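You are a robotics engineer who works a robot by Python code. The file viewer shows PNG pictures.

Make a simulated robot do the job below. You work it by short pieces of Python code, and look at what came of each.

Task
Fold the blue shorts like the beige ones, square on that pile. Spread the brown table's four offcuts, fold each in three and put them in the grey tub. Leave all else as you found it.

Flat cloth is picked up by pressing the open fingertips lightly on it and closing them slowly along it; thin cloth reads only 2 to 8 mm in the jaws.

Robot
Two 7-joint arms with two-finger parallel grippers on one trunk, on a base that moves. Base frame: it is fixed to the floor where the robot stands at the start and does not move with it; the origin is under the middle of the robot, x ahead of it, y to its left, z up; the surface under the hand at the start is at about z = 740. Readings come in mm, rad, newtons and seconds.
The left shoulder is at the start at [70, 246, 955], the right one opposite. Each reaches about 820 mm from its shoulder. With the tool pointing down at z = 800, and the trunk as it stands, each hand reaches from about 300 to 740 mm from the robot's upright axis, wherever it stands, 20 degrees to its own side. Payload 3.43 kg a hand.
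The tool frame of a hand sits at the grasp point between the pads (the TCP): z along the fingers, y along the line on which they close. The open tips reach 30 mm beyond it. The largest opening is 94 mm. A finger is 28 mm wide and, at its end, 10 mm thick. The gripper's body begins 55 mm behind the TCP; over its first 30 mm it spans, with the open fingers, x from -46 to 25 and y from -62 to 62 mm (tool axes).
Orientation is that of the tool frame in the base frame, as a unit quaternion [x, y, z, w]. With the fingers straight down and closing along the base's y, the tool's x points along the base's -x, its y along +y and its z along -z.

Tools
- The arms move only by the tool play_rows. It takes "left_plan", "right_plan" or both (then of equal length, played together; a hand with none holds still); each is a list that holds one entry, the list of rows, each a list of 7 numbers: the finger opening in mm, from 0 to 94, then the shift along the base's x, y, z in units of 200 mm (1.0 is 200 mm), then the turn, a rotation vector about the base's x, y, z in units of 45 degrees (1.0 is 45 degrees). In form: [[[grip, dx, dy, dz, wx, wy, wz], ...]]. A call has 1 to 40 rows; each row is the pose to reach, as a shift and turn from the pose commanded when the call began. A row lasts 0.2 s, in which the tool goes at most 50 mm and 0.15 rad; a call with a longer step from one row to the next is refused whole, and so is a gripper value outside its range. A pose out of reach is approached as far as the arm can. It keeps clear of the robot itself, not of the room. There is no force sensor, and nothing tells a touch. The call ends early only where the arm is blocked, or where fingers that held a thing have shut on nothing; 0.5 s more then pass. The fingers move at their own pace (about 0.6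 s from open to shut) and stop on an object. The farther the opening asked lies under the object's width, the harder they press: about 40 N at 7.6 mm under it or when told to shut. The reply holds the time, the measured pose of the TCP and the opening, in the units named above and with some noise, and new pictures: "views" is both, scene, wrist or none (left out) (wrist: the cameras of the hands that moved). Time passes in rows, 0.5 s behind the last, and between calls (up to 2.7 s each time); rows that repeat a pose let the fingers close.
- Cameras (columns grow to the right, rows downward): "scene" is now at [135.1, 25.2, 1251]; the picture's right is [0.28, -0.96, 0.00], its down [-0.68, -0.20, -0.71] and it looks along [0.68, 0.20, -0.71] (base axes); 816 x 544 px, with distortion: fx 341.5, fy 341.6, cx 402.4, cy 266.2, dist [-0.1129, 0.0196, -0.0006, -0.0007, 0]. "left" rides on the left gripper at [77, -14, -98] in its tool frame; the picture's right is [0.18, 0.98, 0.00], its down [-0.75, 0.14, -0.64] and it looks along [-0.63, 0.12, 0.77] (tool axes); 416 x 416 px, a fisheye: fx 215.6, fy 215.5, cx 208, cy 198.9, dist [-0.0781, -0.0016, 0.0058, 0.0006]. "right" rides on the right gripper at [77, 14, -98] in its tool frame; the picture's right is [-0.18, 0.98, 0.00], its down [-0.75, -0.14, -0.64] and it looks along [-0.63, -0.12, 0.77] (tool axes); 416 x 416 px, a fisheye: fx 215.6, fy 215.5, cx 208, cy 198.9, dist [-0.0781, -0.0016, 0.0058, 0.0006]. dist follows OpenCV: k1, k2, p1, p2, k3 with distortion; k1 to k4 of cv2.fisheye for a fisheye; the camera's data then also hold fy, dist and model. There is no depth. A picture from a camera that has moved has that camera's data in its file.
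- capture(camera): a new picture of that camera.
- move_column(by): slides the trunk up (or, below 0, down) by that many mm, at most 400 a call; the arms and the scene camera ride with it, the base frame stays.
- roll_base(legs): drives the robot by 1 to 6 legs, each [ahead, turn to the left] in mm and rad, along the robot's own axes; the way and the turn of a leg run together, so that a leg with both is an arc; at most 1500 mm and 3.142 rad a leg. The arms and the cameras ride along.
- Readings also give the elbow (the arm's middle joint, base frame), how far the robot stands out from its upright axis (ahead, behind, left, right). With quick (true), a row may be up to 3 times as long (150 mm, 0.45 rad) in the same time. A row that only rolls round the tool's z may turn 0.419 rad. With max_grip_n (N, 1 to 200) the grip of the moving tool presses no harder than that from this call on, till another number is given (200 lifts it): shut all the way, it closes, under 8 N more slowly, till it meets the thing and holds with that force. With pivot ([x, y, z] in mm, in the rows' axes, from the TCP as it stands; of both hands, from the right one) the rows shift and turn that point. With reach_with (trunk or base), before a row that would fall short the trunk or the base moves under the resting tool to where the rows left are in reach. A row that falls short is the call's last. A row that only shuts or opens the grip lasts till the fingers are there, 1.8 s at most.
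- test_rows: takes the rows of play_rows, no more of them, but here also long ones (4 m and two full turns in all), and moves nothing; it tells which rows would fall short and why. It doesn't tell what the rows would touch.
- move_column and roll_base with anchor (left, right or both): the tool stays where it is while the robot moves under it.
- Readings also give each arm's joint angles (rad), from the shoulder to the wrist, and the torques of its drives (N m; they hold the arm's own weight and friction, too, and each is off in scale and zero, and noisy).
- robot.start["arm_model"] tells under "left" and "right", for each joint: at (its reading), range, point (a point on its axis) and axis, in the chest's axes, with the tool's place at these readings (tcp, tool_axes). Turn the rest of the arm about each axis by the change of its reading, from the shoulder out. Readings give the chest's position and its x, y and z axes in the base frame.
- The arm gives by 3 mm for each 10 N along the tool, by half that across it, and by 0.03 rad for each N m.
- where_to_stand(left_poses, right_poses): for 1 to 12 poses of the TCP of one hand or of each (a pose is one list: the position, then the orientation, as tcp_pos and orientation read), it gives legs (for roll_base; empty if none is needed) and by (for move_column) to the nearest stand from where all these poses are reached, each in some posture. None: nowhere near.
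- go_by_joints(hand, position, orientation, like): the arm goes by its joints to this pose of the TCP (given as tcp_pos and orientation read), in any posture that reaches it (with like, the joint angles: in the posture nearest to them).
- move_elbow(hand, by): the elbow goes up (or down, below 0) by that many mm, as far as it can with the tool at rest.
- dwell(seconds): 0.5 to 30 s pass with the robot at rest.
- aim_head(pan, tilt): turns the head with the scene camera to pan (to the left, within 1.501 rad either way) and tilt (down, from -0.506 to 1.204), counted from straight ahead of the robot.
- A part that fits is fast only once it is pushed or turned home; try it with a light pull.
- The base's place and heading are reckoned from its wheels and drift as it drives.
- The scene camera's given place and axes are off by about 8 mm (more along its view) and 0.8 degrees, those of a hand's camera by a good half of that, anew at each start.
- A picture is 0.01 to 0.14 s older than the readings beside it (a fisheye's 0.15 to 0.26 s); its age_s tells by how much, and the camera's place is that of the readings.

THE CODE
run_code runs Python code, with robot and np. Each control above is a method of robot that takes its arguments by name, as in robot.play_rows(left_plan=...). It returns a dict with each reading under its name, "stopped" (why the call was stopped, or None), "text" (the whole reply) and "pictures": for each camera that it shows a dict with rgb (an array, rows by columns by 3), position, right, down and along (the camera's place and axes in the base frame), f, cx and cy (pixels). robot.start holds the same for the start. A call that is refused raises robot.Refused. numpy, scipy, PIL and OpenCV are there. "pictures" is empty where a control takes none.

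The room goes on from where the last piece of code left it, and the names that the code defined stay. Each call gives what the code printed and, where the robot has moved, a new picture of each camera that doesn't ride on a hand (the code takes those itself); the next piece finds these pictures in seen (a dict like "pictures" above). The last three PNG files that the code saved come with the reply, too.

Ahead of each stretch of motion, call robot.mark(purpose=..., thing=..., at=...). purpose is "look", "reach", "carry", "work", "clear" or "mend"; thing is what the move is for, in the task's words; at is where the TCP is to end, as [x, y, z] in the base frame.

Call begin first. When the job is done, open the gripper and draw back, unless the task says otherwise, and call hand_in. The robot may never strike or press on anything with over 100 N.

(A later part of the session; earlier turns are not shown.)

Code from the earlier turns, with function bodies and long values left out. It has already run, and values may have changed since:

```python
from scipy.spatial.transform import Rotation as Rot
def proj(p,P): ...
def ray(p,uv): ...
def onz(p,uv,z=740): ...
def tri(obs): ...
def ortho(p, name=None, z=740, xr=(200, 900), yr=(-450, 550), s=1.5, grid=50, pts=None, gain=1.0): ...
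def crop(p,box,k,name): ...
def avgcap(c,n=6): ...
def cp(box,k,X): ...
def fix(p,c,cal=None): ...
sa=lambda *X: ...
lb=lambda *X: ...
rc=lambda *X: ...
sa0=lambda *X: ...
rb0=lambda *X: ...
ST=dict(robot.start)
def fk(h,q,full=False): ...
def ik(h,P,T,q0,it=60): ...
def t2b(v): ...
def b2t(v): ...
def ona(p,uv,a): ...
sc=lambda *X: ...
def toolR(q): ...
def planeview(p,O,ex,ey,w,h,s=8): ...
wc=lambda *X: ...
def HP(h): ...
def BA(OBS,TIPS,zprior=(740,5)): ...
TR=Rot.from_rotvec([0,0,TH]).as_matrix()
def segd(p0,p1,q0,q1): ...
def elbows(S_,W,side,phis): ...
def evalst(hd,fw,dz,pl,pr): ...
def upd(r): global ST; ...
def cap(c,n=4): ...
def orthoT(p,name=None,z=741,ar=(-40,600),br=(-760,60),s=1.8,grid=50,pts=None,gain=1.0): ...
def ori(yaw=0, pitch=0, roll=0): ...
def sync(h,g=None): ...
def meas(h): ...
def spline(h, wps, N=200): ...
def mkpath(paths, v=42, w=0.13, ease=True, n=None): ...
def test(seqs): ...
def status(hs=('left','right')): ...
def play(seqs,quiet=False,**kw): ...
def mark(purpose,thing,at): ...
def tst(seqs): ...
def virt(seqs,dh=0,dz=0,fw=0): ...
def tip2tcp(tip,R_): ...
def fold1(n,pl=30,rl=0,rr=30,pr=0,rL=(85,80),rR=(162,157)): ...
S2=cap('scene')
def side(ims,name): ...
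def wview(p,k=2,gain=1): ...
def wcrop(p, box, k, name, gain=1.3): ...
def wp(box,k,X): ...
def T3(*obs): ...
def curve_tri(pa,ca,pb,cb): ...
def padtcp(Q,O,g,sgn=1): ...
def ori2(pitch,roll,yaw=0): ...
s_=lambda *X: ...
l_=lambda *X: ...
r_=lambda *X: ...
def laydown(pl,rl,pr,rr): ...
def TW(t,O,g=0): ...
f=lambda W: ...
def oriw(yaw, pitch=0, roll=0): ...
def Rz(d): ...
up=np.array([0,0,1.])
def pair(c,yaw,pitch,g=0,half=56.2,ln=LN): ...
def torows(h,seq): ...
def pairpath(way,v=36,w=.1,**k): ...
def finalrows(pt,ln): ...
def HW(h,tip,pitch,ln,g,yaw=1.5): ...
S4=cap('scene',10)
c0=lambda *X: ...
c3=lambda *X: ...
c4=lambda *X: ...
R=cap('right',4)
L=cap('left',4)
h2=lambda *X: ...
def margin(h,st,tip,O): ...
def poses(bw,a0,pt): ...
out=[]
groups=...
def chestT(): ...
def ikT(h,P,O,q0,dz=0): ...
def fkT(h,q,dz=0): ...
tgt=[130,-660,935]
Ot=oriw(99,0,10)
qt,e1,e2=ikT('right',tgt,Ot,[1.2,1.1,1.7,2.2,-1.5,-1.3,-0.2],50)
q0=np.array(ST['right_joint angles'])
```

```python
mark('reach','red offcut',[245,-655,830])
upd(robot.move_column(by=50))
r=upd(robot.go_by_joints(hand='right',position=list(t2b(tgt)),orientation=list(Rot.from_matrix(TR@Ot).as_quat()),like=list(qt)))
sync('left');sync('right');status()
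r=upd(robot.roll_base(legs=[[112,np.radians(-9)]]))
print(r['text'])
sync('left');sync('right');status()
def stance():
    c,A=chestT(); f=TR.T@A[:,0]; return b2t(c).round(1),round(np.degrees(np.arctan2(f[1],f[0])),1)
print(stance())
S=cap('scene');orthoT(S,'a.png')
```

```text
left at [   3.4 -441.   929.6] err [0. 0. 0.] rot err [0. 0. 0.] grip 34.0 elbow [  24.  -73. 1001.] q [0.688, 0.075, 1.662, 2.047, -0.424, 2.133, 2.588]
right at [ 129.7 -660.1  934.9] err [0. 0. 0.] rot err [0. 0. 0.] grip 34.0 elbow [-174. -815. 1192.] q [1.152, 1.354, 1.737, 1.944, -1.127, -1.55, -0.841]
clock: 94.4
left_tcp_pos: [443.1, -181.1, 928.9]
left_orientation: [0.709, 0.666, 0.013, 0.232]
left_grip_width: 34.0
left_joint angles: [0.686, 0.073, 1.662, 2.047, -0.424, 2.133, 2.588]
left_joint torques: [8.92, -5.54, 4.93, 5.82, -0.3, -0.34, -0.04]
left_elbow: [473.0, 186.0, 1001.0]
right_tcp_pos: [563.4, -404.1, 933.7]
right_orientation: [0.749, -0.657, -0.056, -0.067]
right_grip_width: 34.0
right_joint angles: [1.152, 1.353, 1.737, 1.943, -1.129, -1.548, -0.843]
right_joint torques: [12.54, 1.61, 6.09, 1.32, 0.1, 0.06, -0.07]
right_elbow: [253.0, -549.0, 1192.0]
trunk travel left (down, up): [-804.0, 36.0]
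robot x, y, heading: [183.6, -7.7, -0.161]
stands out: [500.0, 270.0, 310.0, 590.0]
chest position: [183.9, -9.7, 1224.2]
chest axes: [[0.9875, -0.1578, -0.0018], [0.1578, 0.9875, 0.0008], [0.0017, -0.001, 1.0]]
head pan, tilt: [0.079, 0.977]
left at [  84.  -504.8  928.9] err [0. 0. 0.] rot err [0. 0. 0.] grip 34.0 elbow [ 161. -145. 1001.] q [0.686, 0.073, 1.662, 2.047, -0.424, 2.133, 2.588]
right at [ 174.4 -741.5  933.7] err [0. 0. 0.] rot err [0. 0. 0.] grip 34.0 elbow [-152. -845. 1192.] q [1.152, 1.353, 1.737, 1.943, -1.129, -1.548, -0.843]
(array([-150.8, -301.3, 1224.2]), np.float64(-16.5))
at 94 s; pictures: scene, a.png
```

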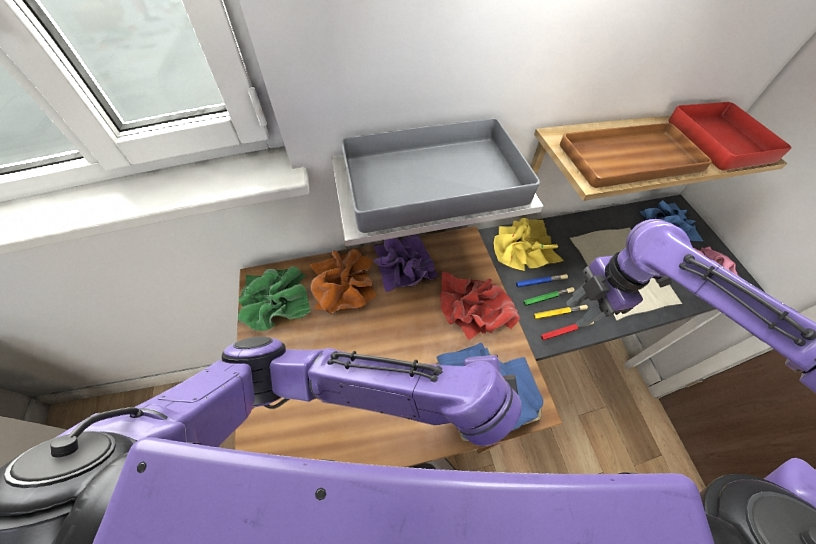

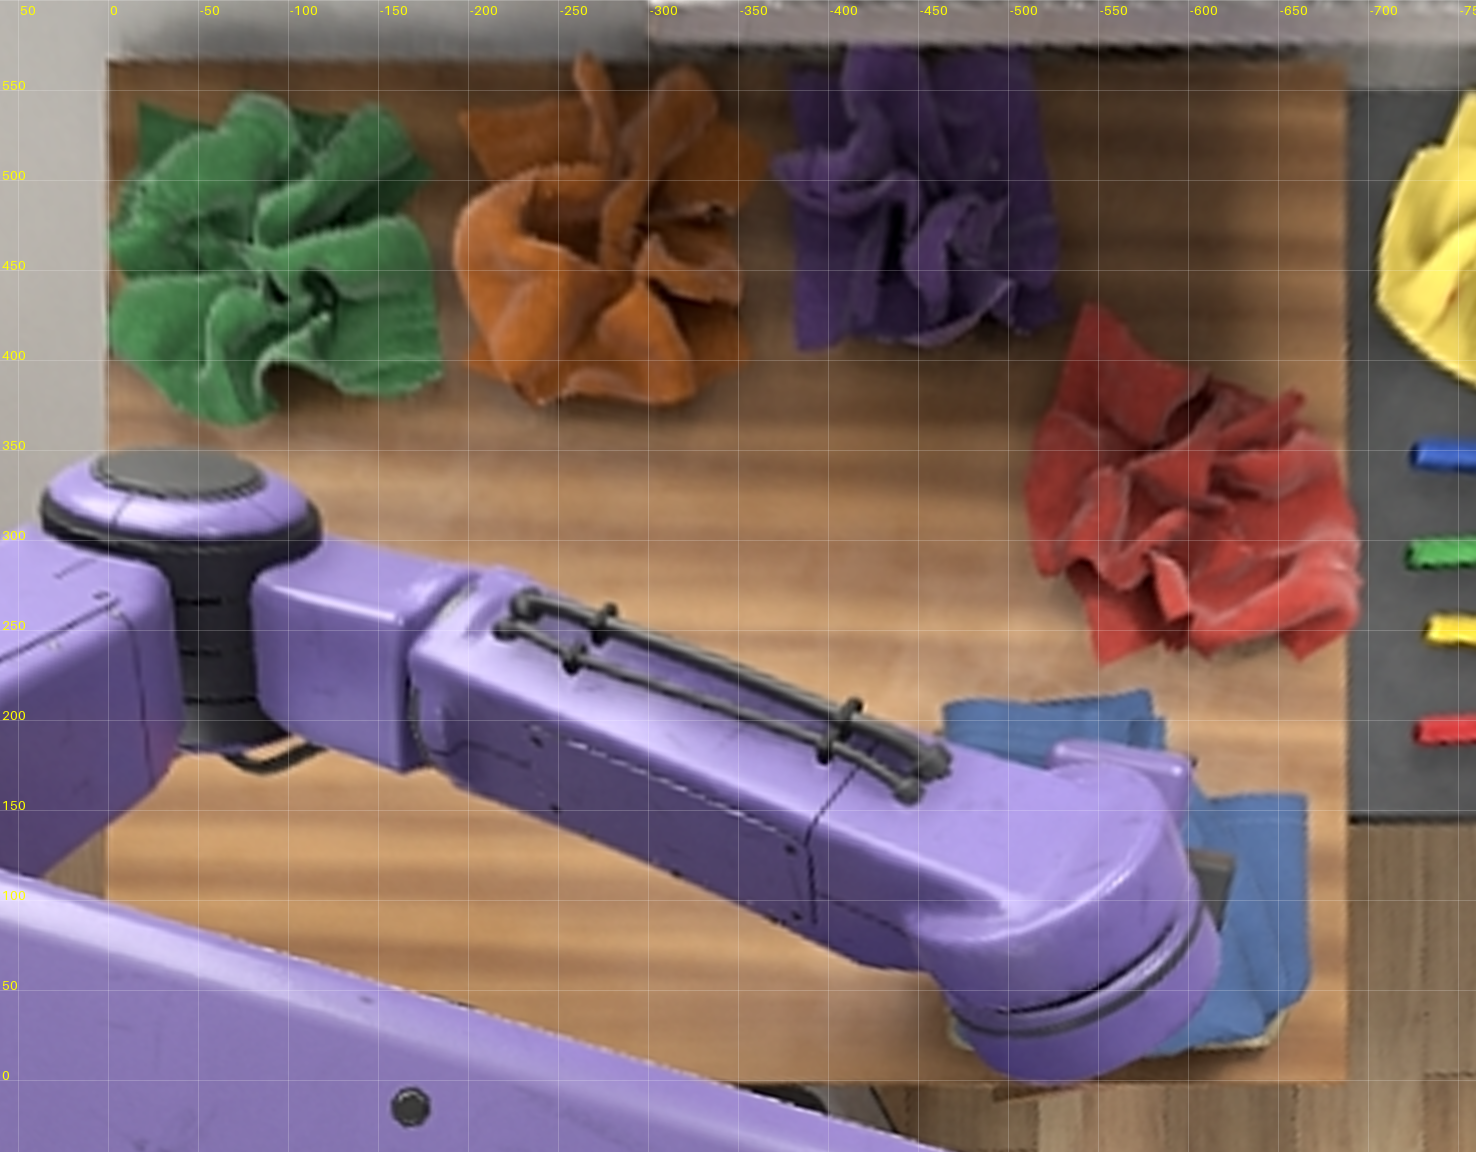

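```python
OLr=oriw(270,0,-7);ORr=oriw(90,0,7)
sq=mkpath({'left':[TW([215,-548,860],oriw(268,5,-10),26),TW([246,-559,805],OLr,24)],'right':[TW([222,-690,862],oriw(90,0,9),26),TW([243,-664,805],ORr,24)]})
t=tst({'left':sq['left']+[TW([250,-559,742],OLr,24)],'right':sq['right']+[TW([245,-662,742],ORr,24)]});print(t)
def look(n=3,k=2):
    global S,L,R
    S=cap('scene',n);L=cap('left',n);R=cap('right',n);side([wview(L,k),wview(R,k,1.15)],'a.png')
if t.startswith('every'):
    mark('reach','red offcut',sq['left'][-1][0]);play(sq);look()
    side([orthoT(L,z=743,ar=(190,330),br=(-700,-510),s=4.2,grid=20),orthoT(R,z=743,ar=(190,330),br=(-700,-510),s=4.2,grid=20,gain=1.2)],'b.png')
```

```text
every row is in reach
["left joints allow a turn about the tool's z of: [5.76, -0.698]", "right joints allow a turn about the tool's z of: [3.665, -2.269]"]
left at [ 244.3 -554.4  835. ] err [-1.7  0.9  0.2] rot err [ 0.  -0.  -0.1] grip 22.9 elbow [ 151. -208. 1020.] q [0.714, -0.161, 2.059, 1.166, -0.017, 1.866, 2.314]
right at [ 242.  -666.7  835.2] err [-1.   1.   0.4] rot err [ 0.1  0.  -0. ] grip 25.2 elbow [ -52. -812. 1132.] q [1.072, 0.939, 1.639, 1.669, -1.374, -1.442, -0.71]
at 96 s; pictures: scene, a.png, b.png
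```

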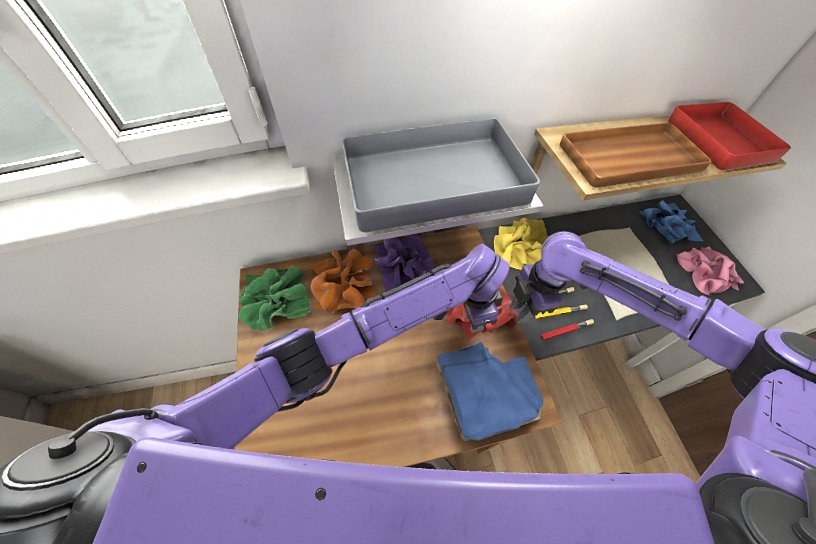

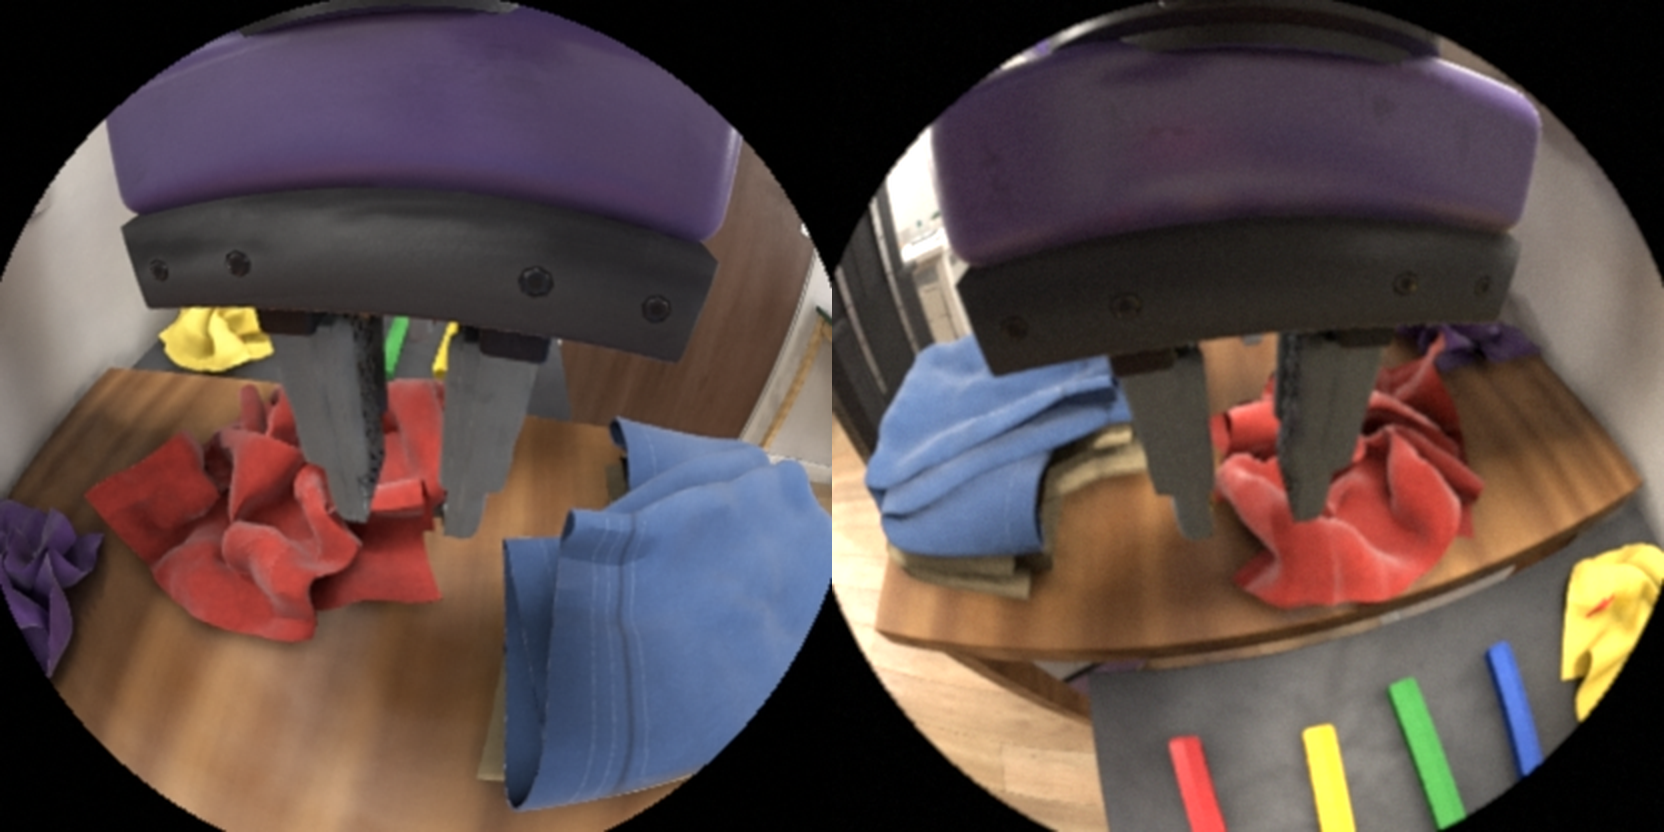

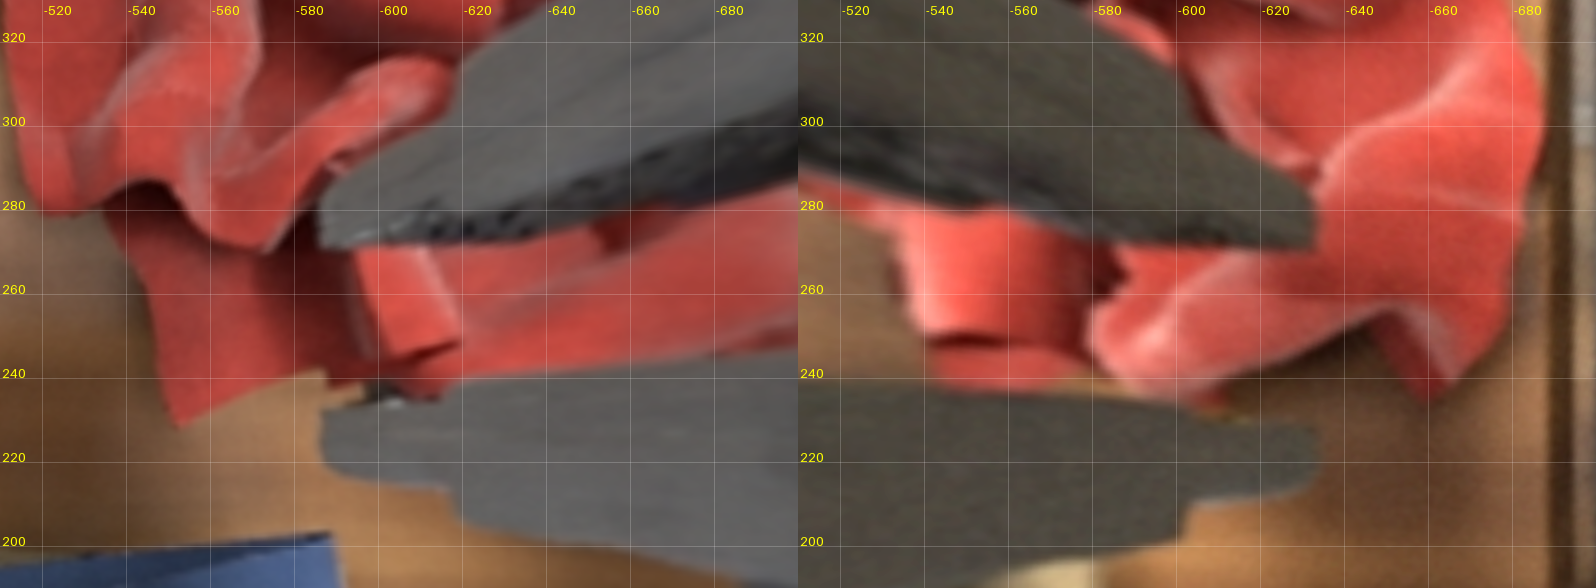

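```python
R=cap('right',10);L=cap('left',6)
wcrop(R,(170,200,300,320),9,'b.png',1.7);crop(S4,(505,255,565,305),20,'a.png')
crop(S2,(555,275,620,320),18,'c.png')
```

```text
at 96 s; pictures: b.png, a.png, c.png
```

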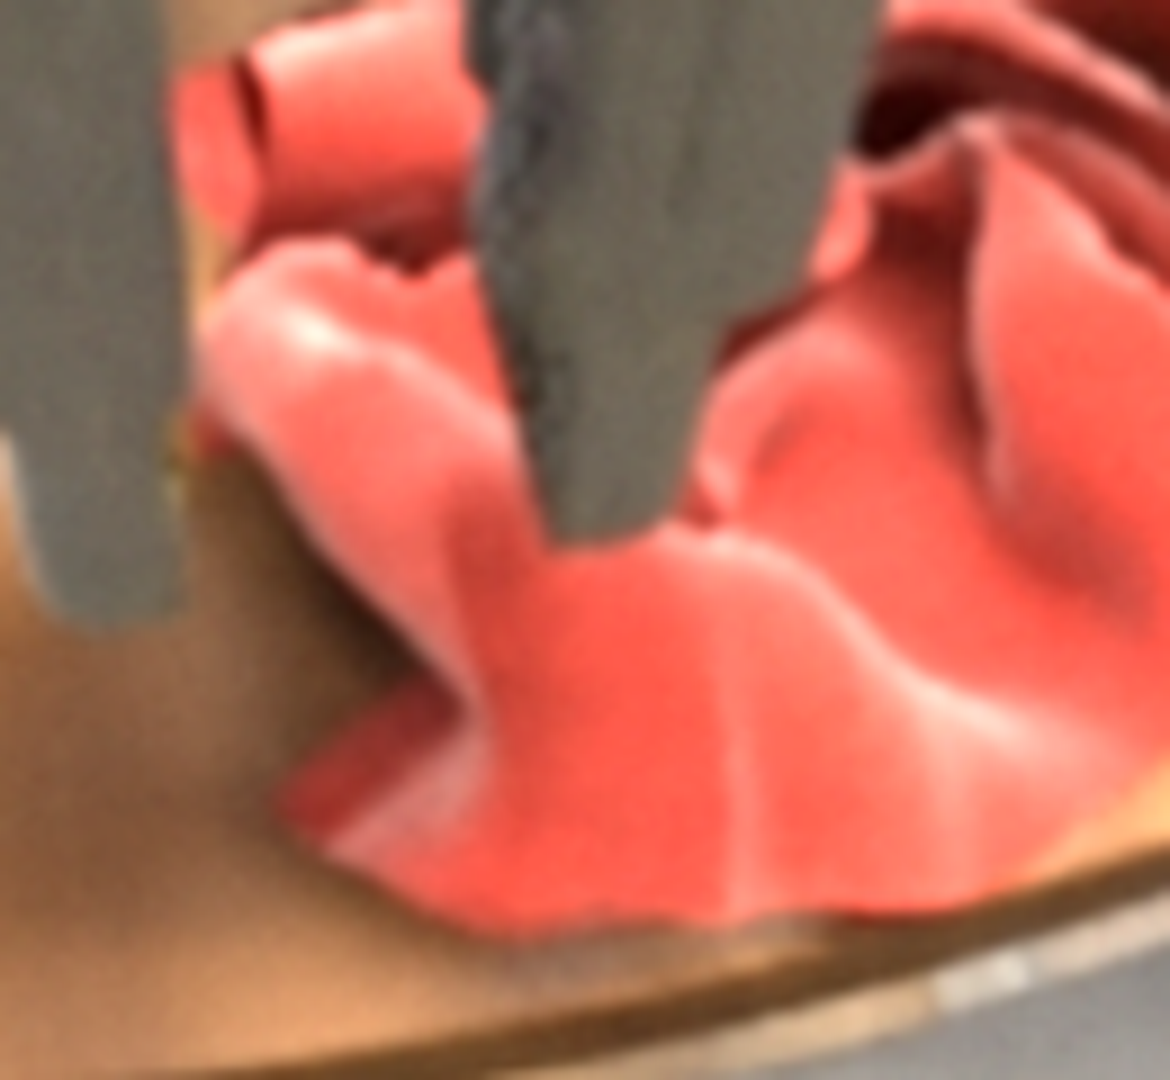

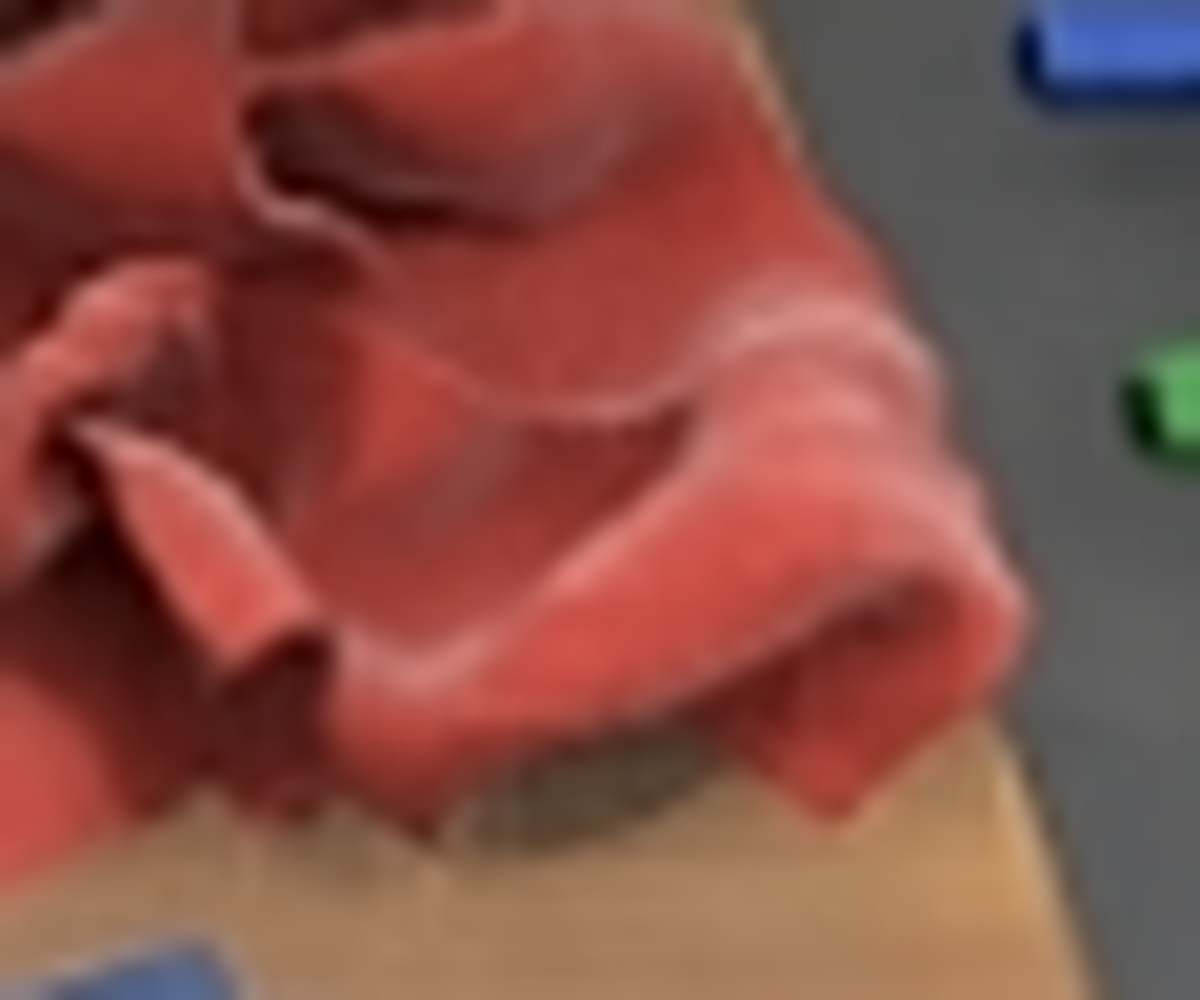

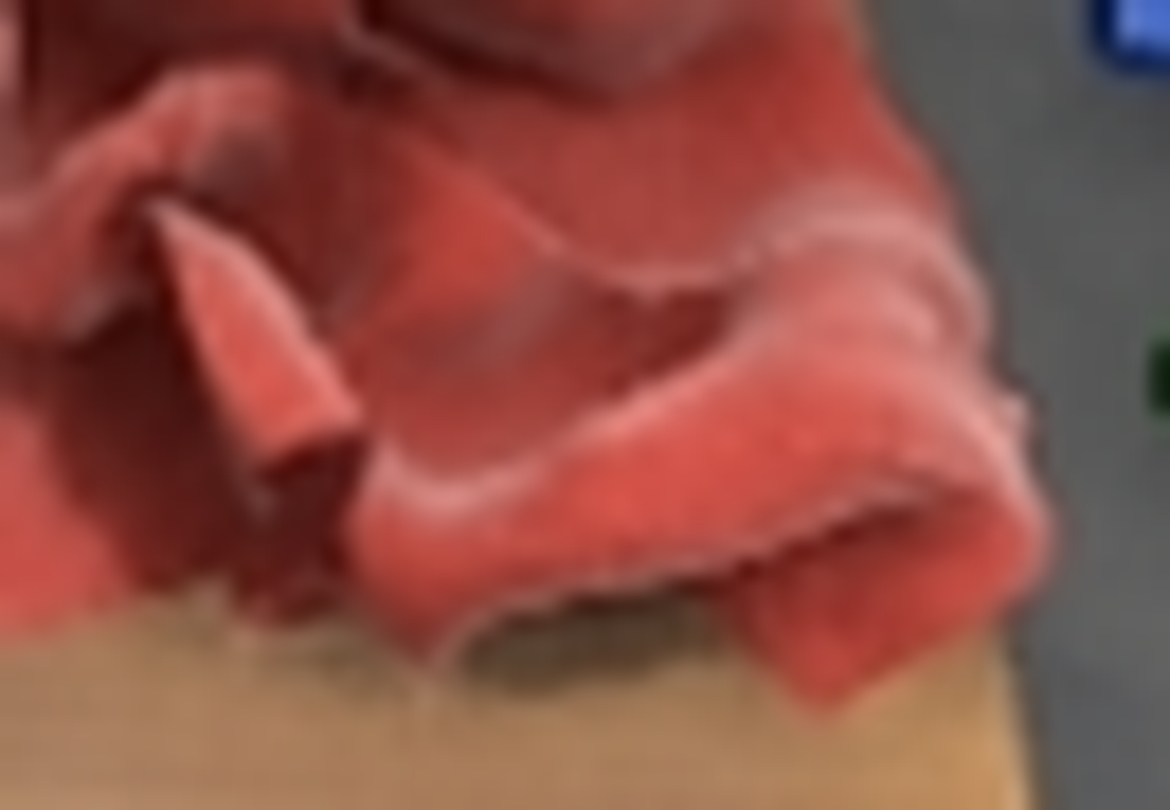

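```python
gL=np.array([251,-559,741.5]);gR=np.array([250,-662,741.5]);G=26
def slide_in(g,O,G,d=(-22,0,0)):
    d=np.array(d,float)
    return [TW(g+d*.6+up*40,O,G),TW(g+d+up*20,O,G),TW(g+d*.9+up*9,O,G),TW(g+d*.4+up*7,O,G),TW(g+up*6,O,G),TW(g,O,G)]
mark('reach','red offcut',tip2tcp(gL,OLr))
play({'left':slide_in(gL,OLr,G,(-14,0,0)),'right':slide_in(gR,ORr,G,(-24,0,0))})
look()
```

```text
["left joints allow a turn about the tool's z of: [5.76, 0.0]", "right joints allow a turn about the tool's z of: [3.84, -2.094]"]
left at [ 249.6 -554.9  772.4] err [-1.4  0.4  1.1] rot err [ 0.  -0.  -0.1] grip 25.9 elbow [ 132. -222. 1015.] q [0.656, -0.229, 2.093, 0.941, 0.002, 1.642, 2.318]
right at [ 249.3 -664.8  772.9] err [-0.7  0.9  1.6] rot err [ 0.1  0.  -0. ] grip 25.2 elbow [ -35. -793. 1106.] q [0.986, 0.826, 1.613, 1.485, -1.459, -1.306, -0.815]
at 98 s; pictures: scene, a.png
```

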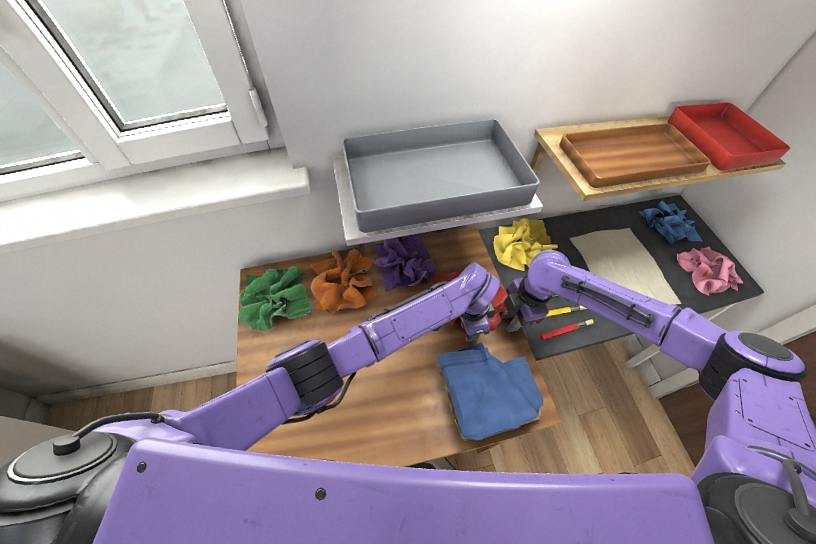

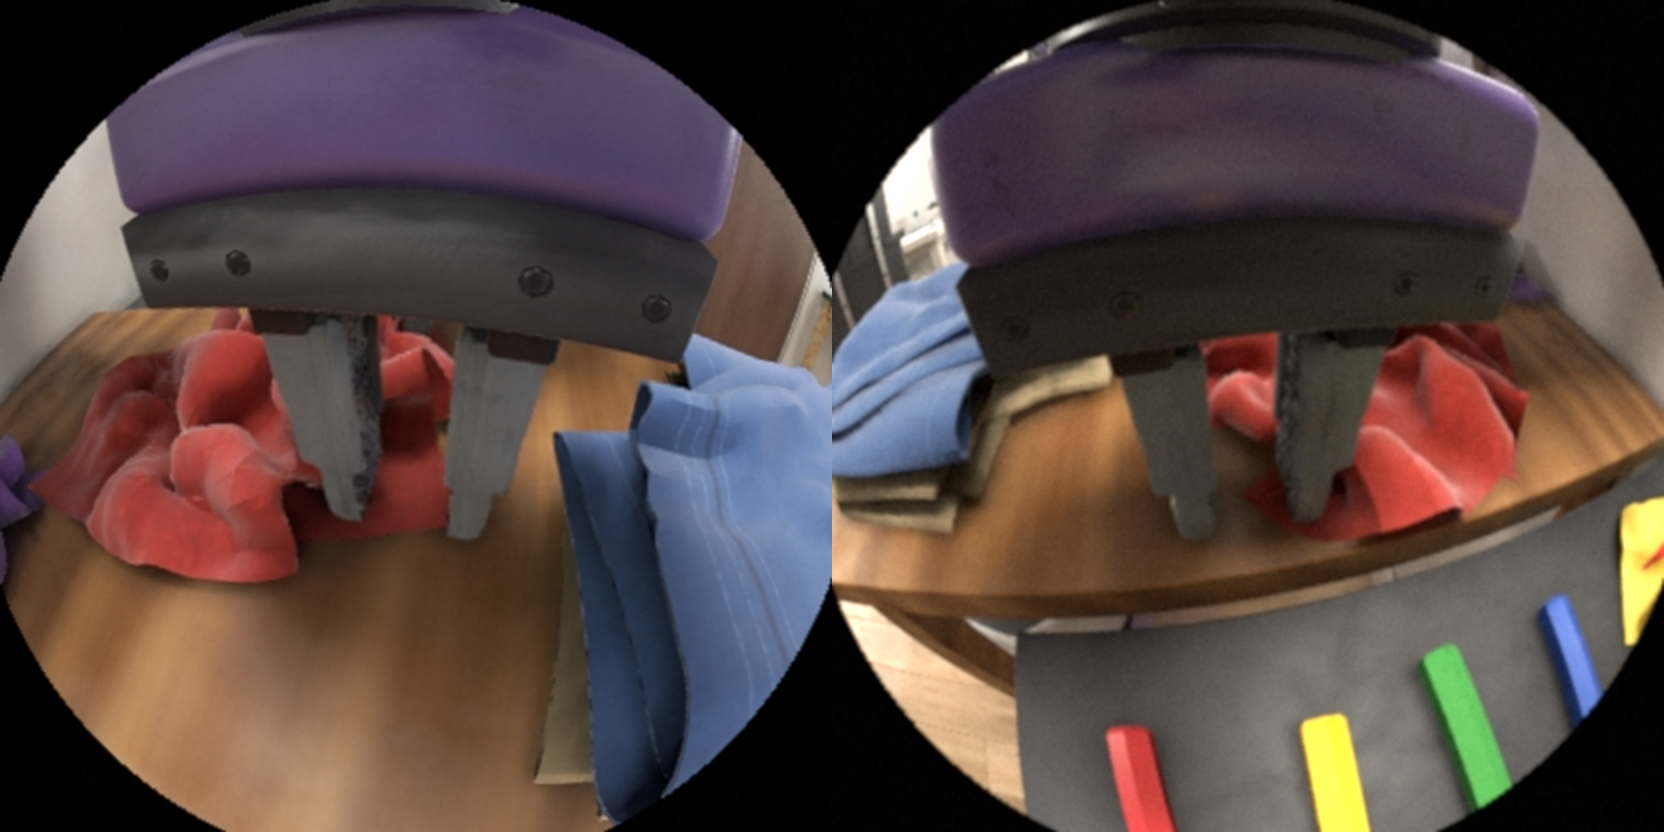

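```python
OR2=oriw(90,2,7)
mark('work','red offcut',tip2tcp(gL,OLr))
gs=[26,21,16,12,0,0]
play({'left':[TW(gL-up*.8,OLr,g) for g in gs],'right':[TW(gR-up*.3,OR2,g) for g in gs]})
look()
side([wcrop(L,(150,190,270,310),7,None,1.4),wcrop(R,(150,190,270,310),7,None,1.7)],'b.png')
```

```text
["left joints allow a turn about the tool's z of: [5.76, 0.0]", "right joints allow a turn about the tool's z of: [3.84, -2.094]"]
left at [ 249.5 -555.1  772.3] err [-1.5  0.3  1.8] rot err [ 0.3  0.  -0.2] grip 0.4 elbow [ 132. -224. 1016.] q [0.66, -0.232, 2.093, 0.934, 0.003, 1.644, 2.316]
right at [ 247.6 -664.4  772.9] err [-1.3  1.3  1.9] rot err [ 0.1 -0.   0.1] grip 0.0 elbow [ -41. -796. 1107.] q [0.979, 0.85, 1.611, 1.52, -1.501, -1.262, -0.815]
at 105 s; pictures: scene, a.png, b.png
```

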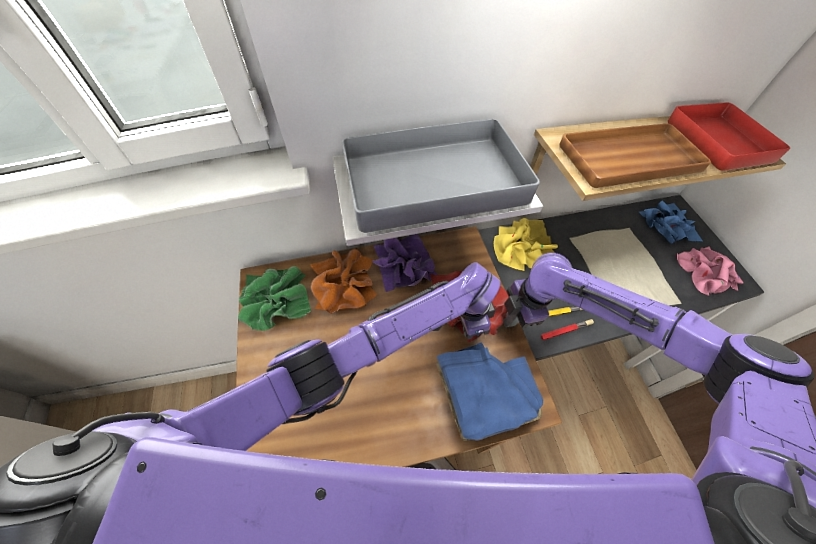

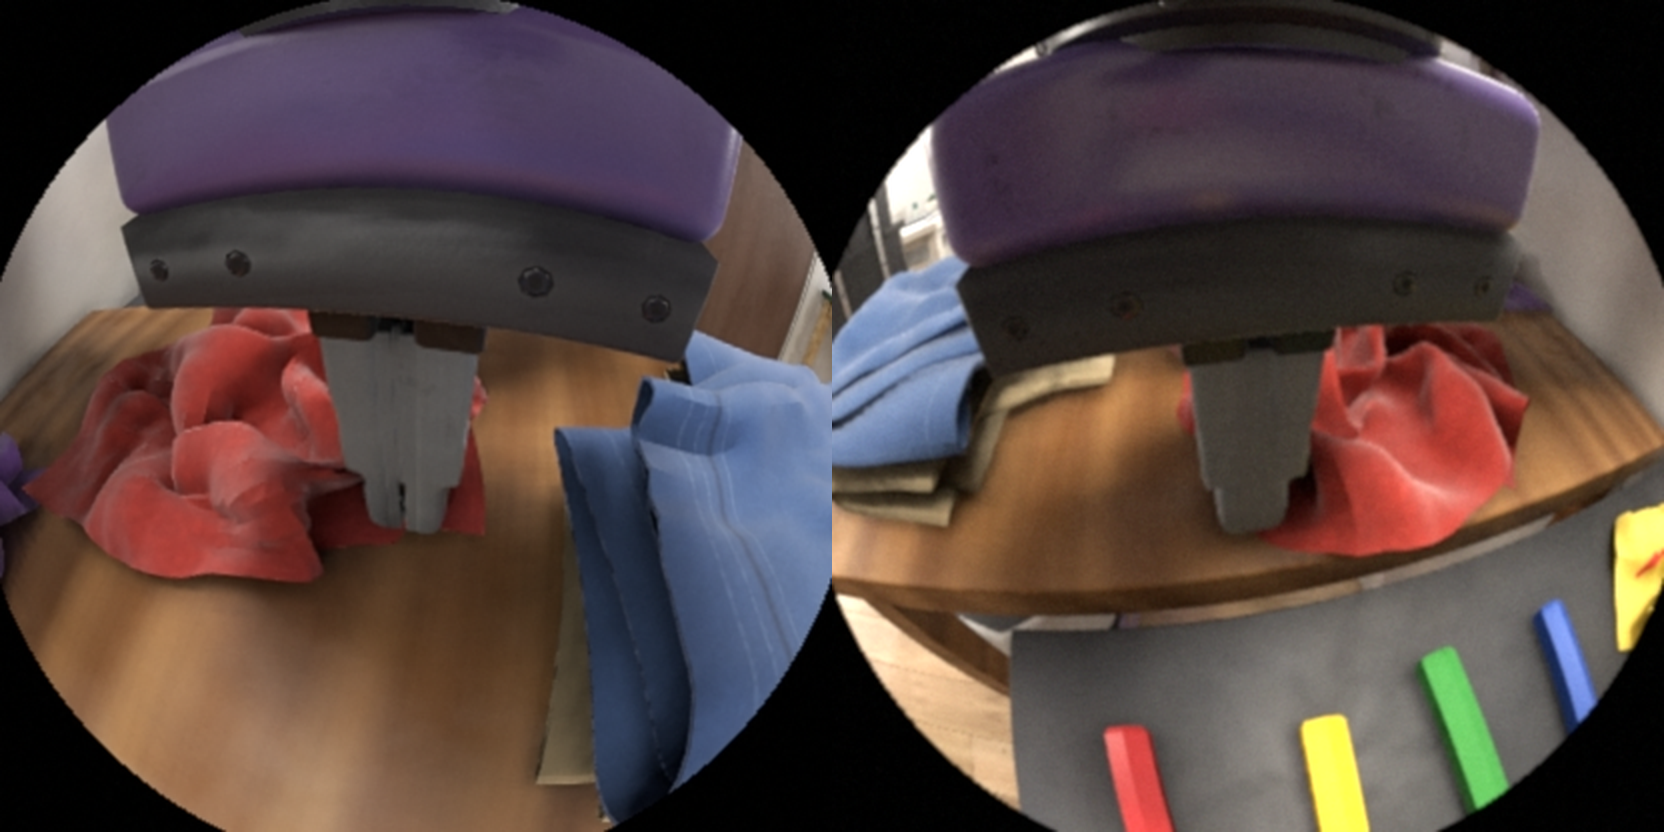

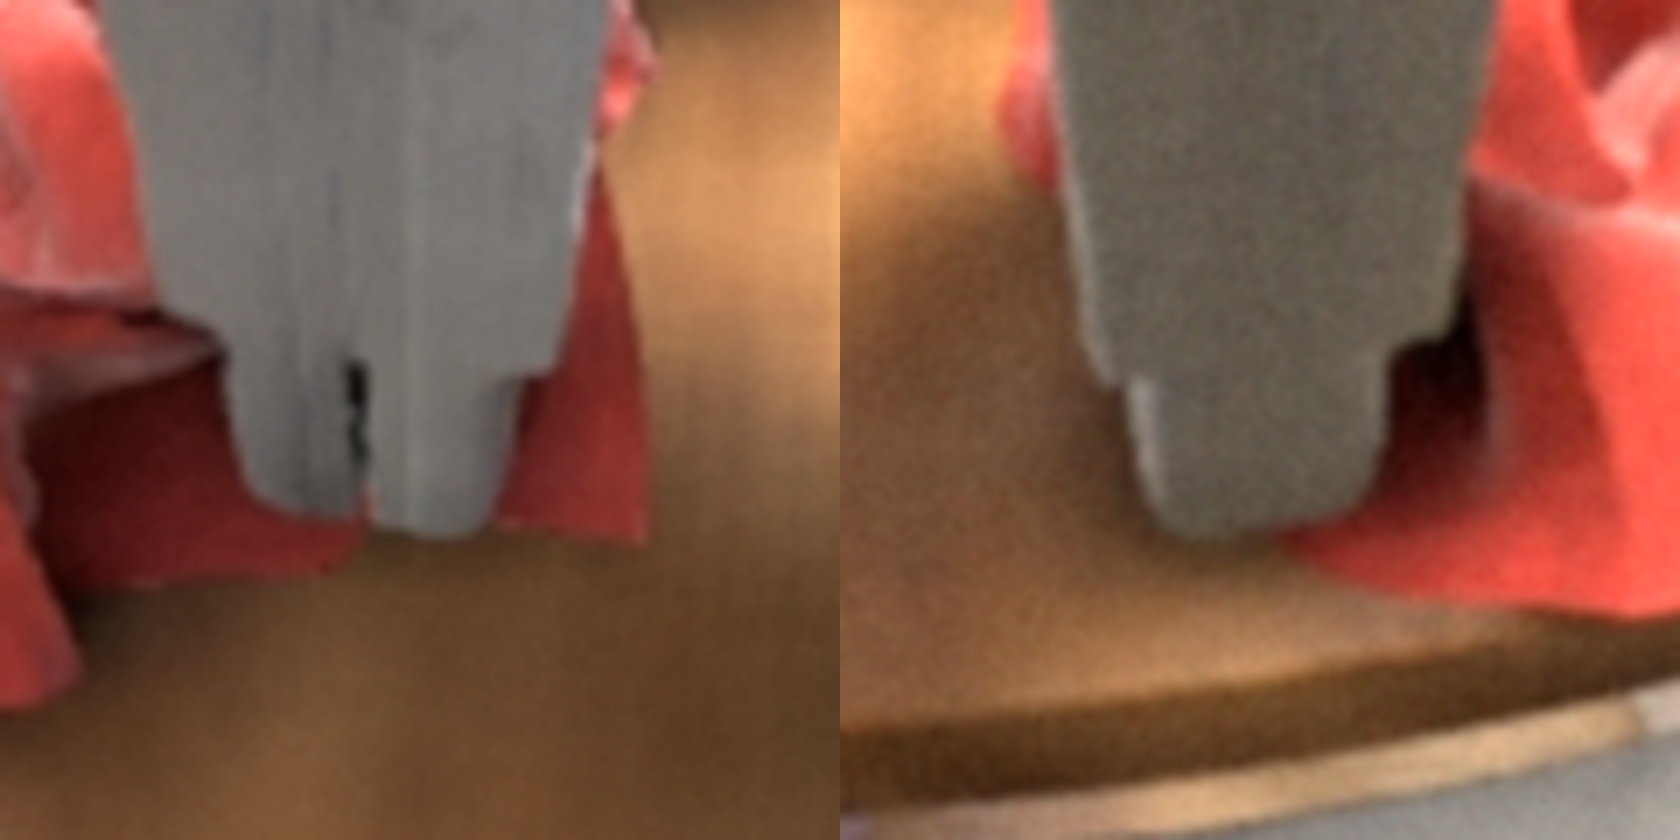

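```python
VL=oriw(270);VR=oriw(90)
zc=739.8
sl=[TW([251,-559,zc+.8],oriw(270,0,-3),0),TW([251,-557,zc],VL,0),TW([251,-544,zc],VL,0),TW([251,-530,zc],VL,0),TW([251,-529,752],VL,0),TW([252,-529,775],VL,36)]
sr=[TW([249,-662,zc+1],oriw(90,0,5),0),TW([240,-662,zc+.8],oriw(90,0,3),0),TW([230,-662,zc],VR,0),TW([218,-662,zc],VR,0),TW([217,-662,752],VR,0),TW([222,-662,775],VR,36)]
t=tst({'left':sl,'right':sr});print(t)
if t.startswith('every'):
    mark('mend','red offcut',sl[-1][0]);play({'left':sl,'right':sr});look()
    side([orthoT(L,z=742,ar=(180,320),br=(-690,-500),s=4.2,grid=20),orthoT(R,z=742,ar=(180,320),br=(-700,-510),s=4.2,grid=20,gain=1.3)],'b.png')
```

```text
every row is in reach
["left joints allow a turn about the tool's z of: [5.76, -0.698]", "right joints allow a turn about the tool's z of: [3.491, -2.443]"]
left at [ 250.4 -528.1  805.3] err [-1.6  0.9  0.3] rot err [-0.3 -0.2 -0.1] grip 36.3 elbow [ 181. -202. 1045.] q [0.869, -0.099, 1.801, 1.093, 0.264, 1.784, 2.442]
right at [ 220.4 -661.1  805.9] err [-1.6  0.9  0.9] rot err [-0.2 -0.2  0.1] grip 35.9 elbow [ -51. -810. 1126.] q [1.059, 0.925, 1.55, 1.73, -1.557, -1.428, -0.569]
at 107 s; pictures: scene, a.png, b.png
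```

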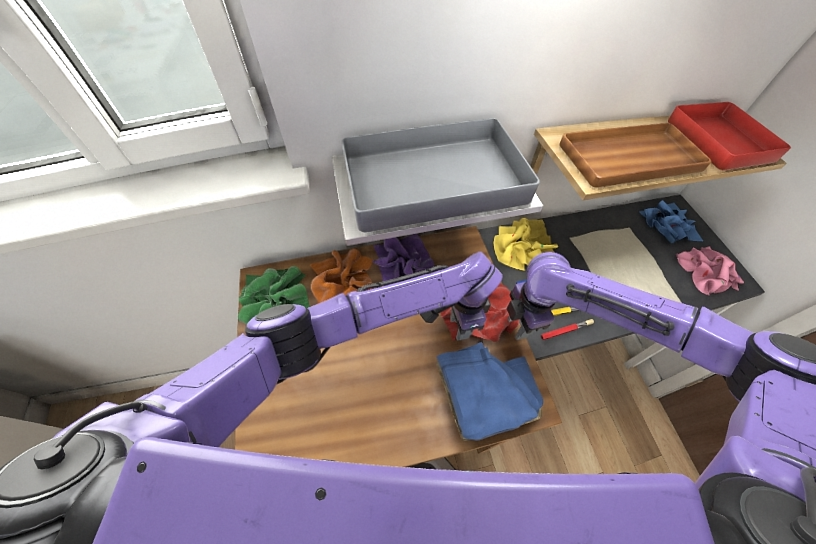

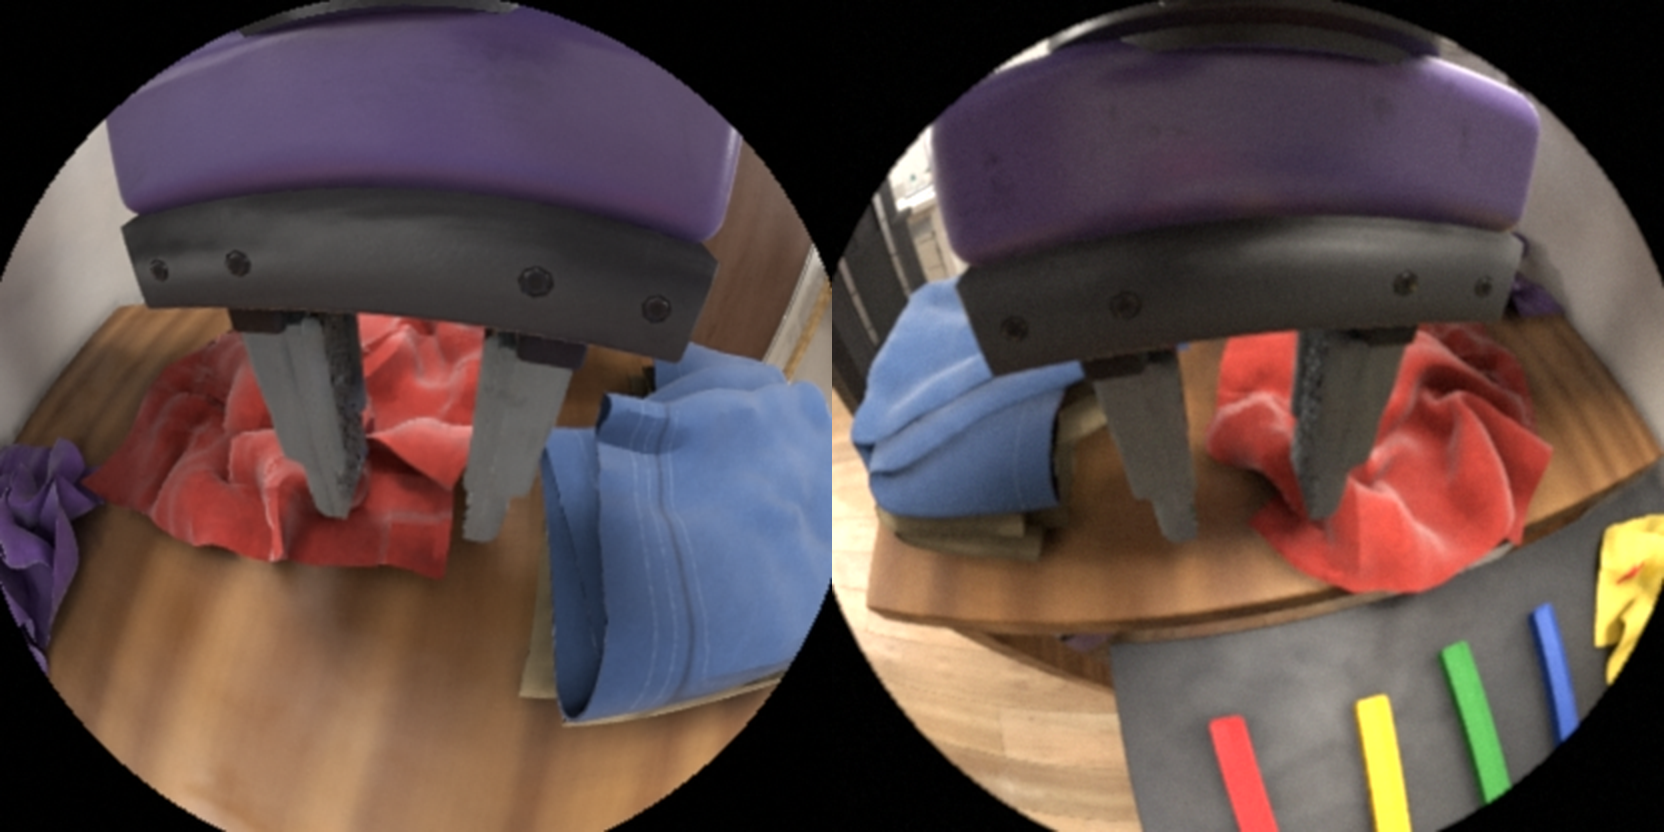

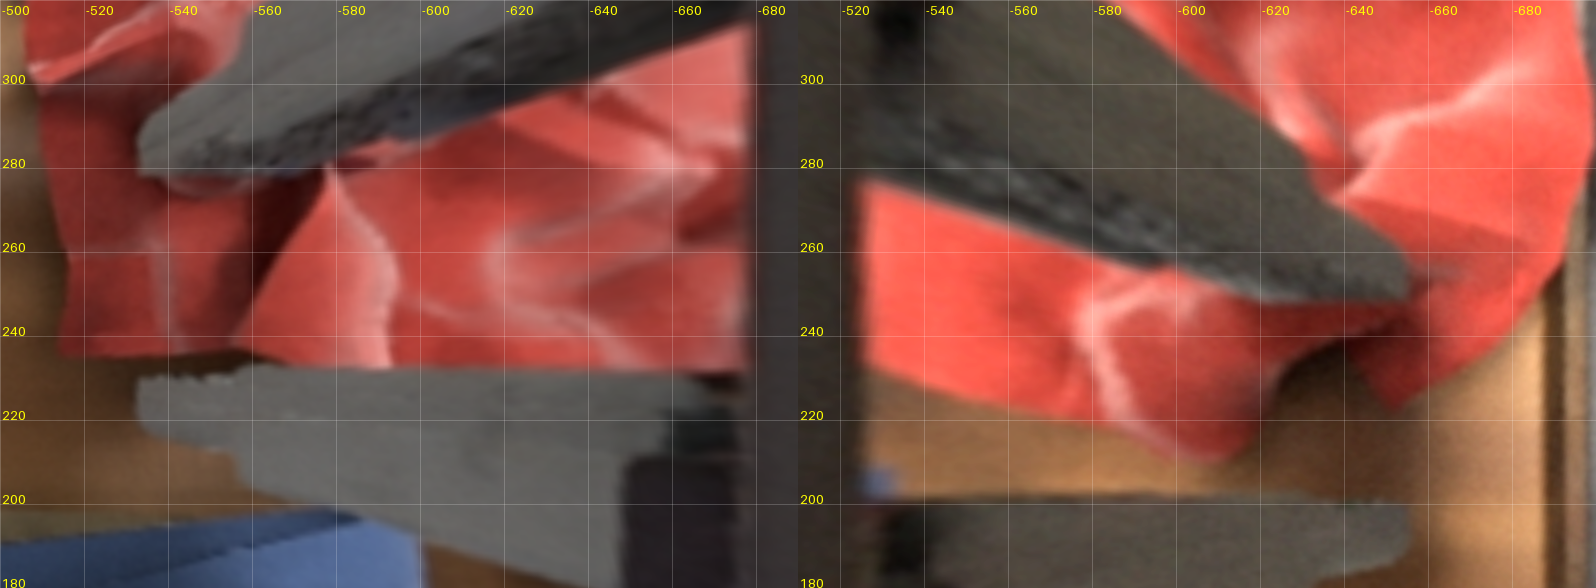

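```python
def pinch_rows(g,O,G,drift=(0,0,0),pre=(18,5)):
    g=np.array(g,float);d=np.array(drift,float)
    gs=[G*.8,G*.6,max(G*.4,12.5),0,0]
    fr=[.45,.7,1,1,1]
    return [TW(g+up*z,O,G) for z in pre]+[TW(g,O,G),TW(g+d*.2,O,G)]+[TW(g+d*u+[0,0,.06*(i%2)],O,x) for i,(x,u) in enumerate(zip(gs,fr))]
gL=np.array([260,-528,zc])
mark('reach','red offcut',tip2tcp(gL,VL))
play({'left':pinch_rows(gL,VL,36)})
L=cap('left');wcrop(L,(150,190,270,310),7,'c.png',1.4)
if ST['left_grip_width']>0.7:
    sq=mkpath({'left':[TW([259,-505,752],VL),TW([255,-440,756],VL)]},v=28)
    mark('work','red offcut',sq['left'][-1][0]);play(sq)
look()
orthoT(R,'b.png',z=742,ar=(180,320),br=(-700,-510),s=5,grid=20,gain=1.3)
```

```text
["left joints allow a turn about the tool's z of: [5.76, -0.698]"]
left at [ 259.2 -527.6  771.4] err [-0.8  0.4  1.6] rot err [-0.4 -0.2  0.1] grip 0.0 elbow [ 169. -212. 1038.] q [0.829, -0.147, 1.815, 0.946, 0.271, 1.672, 2.423]
at 110 s; pictures: scene, c.png, a.png, b.png
```

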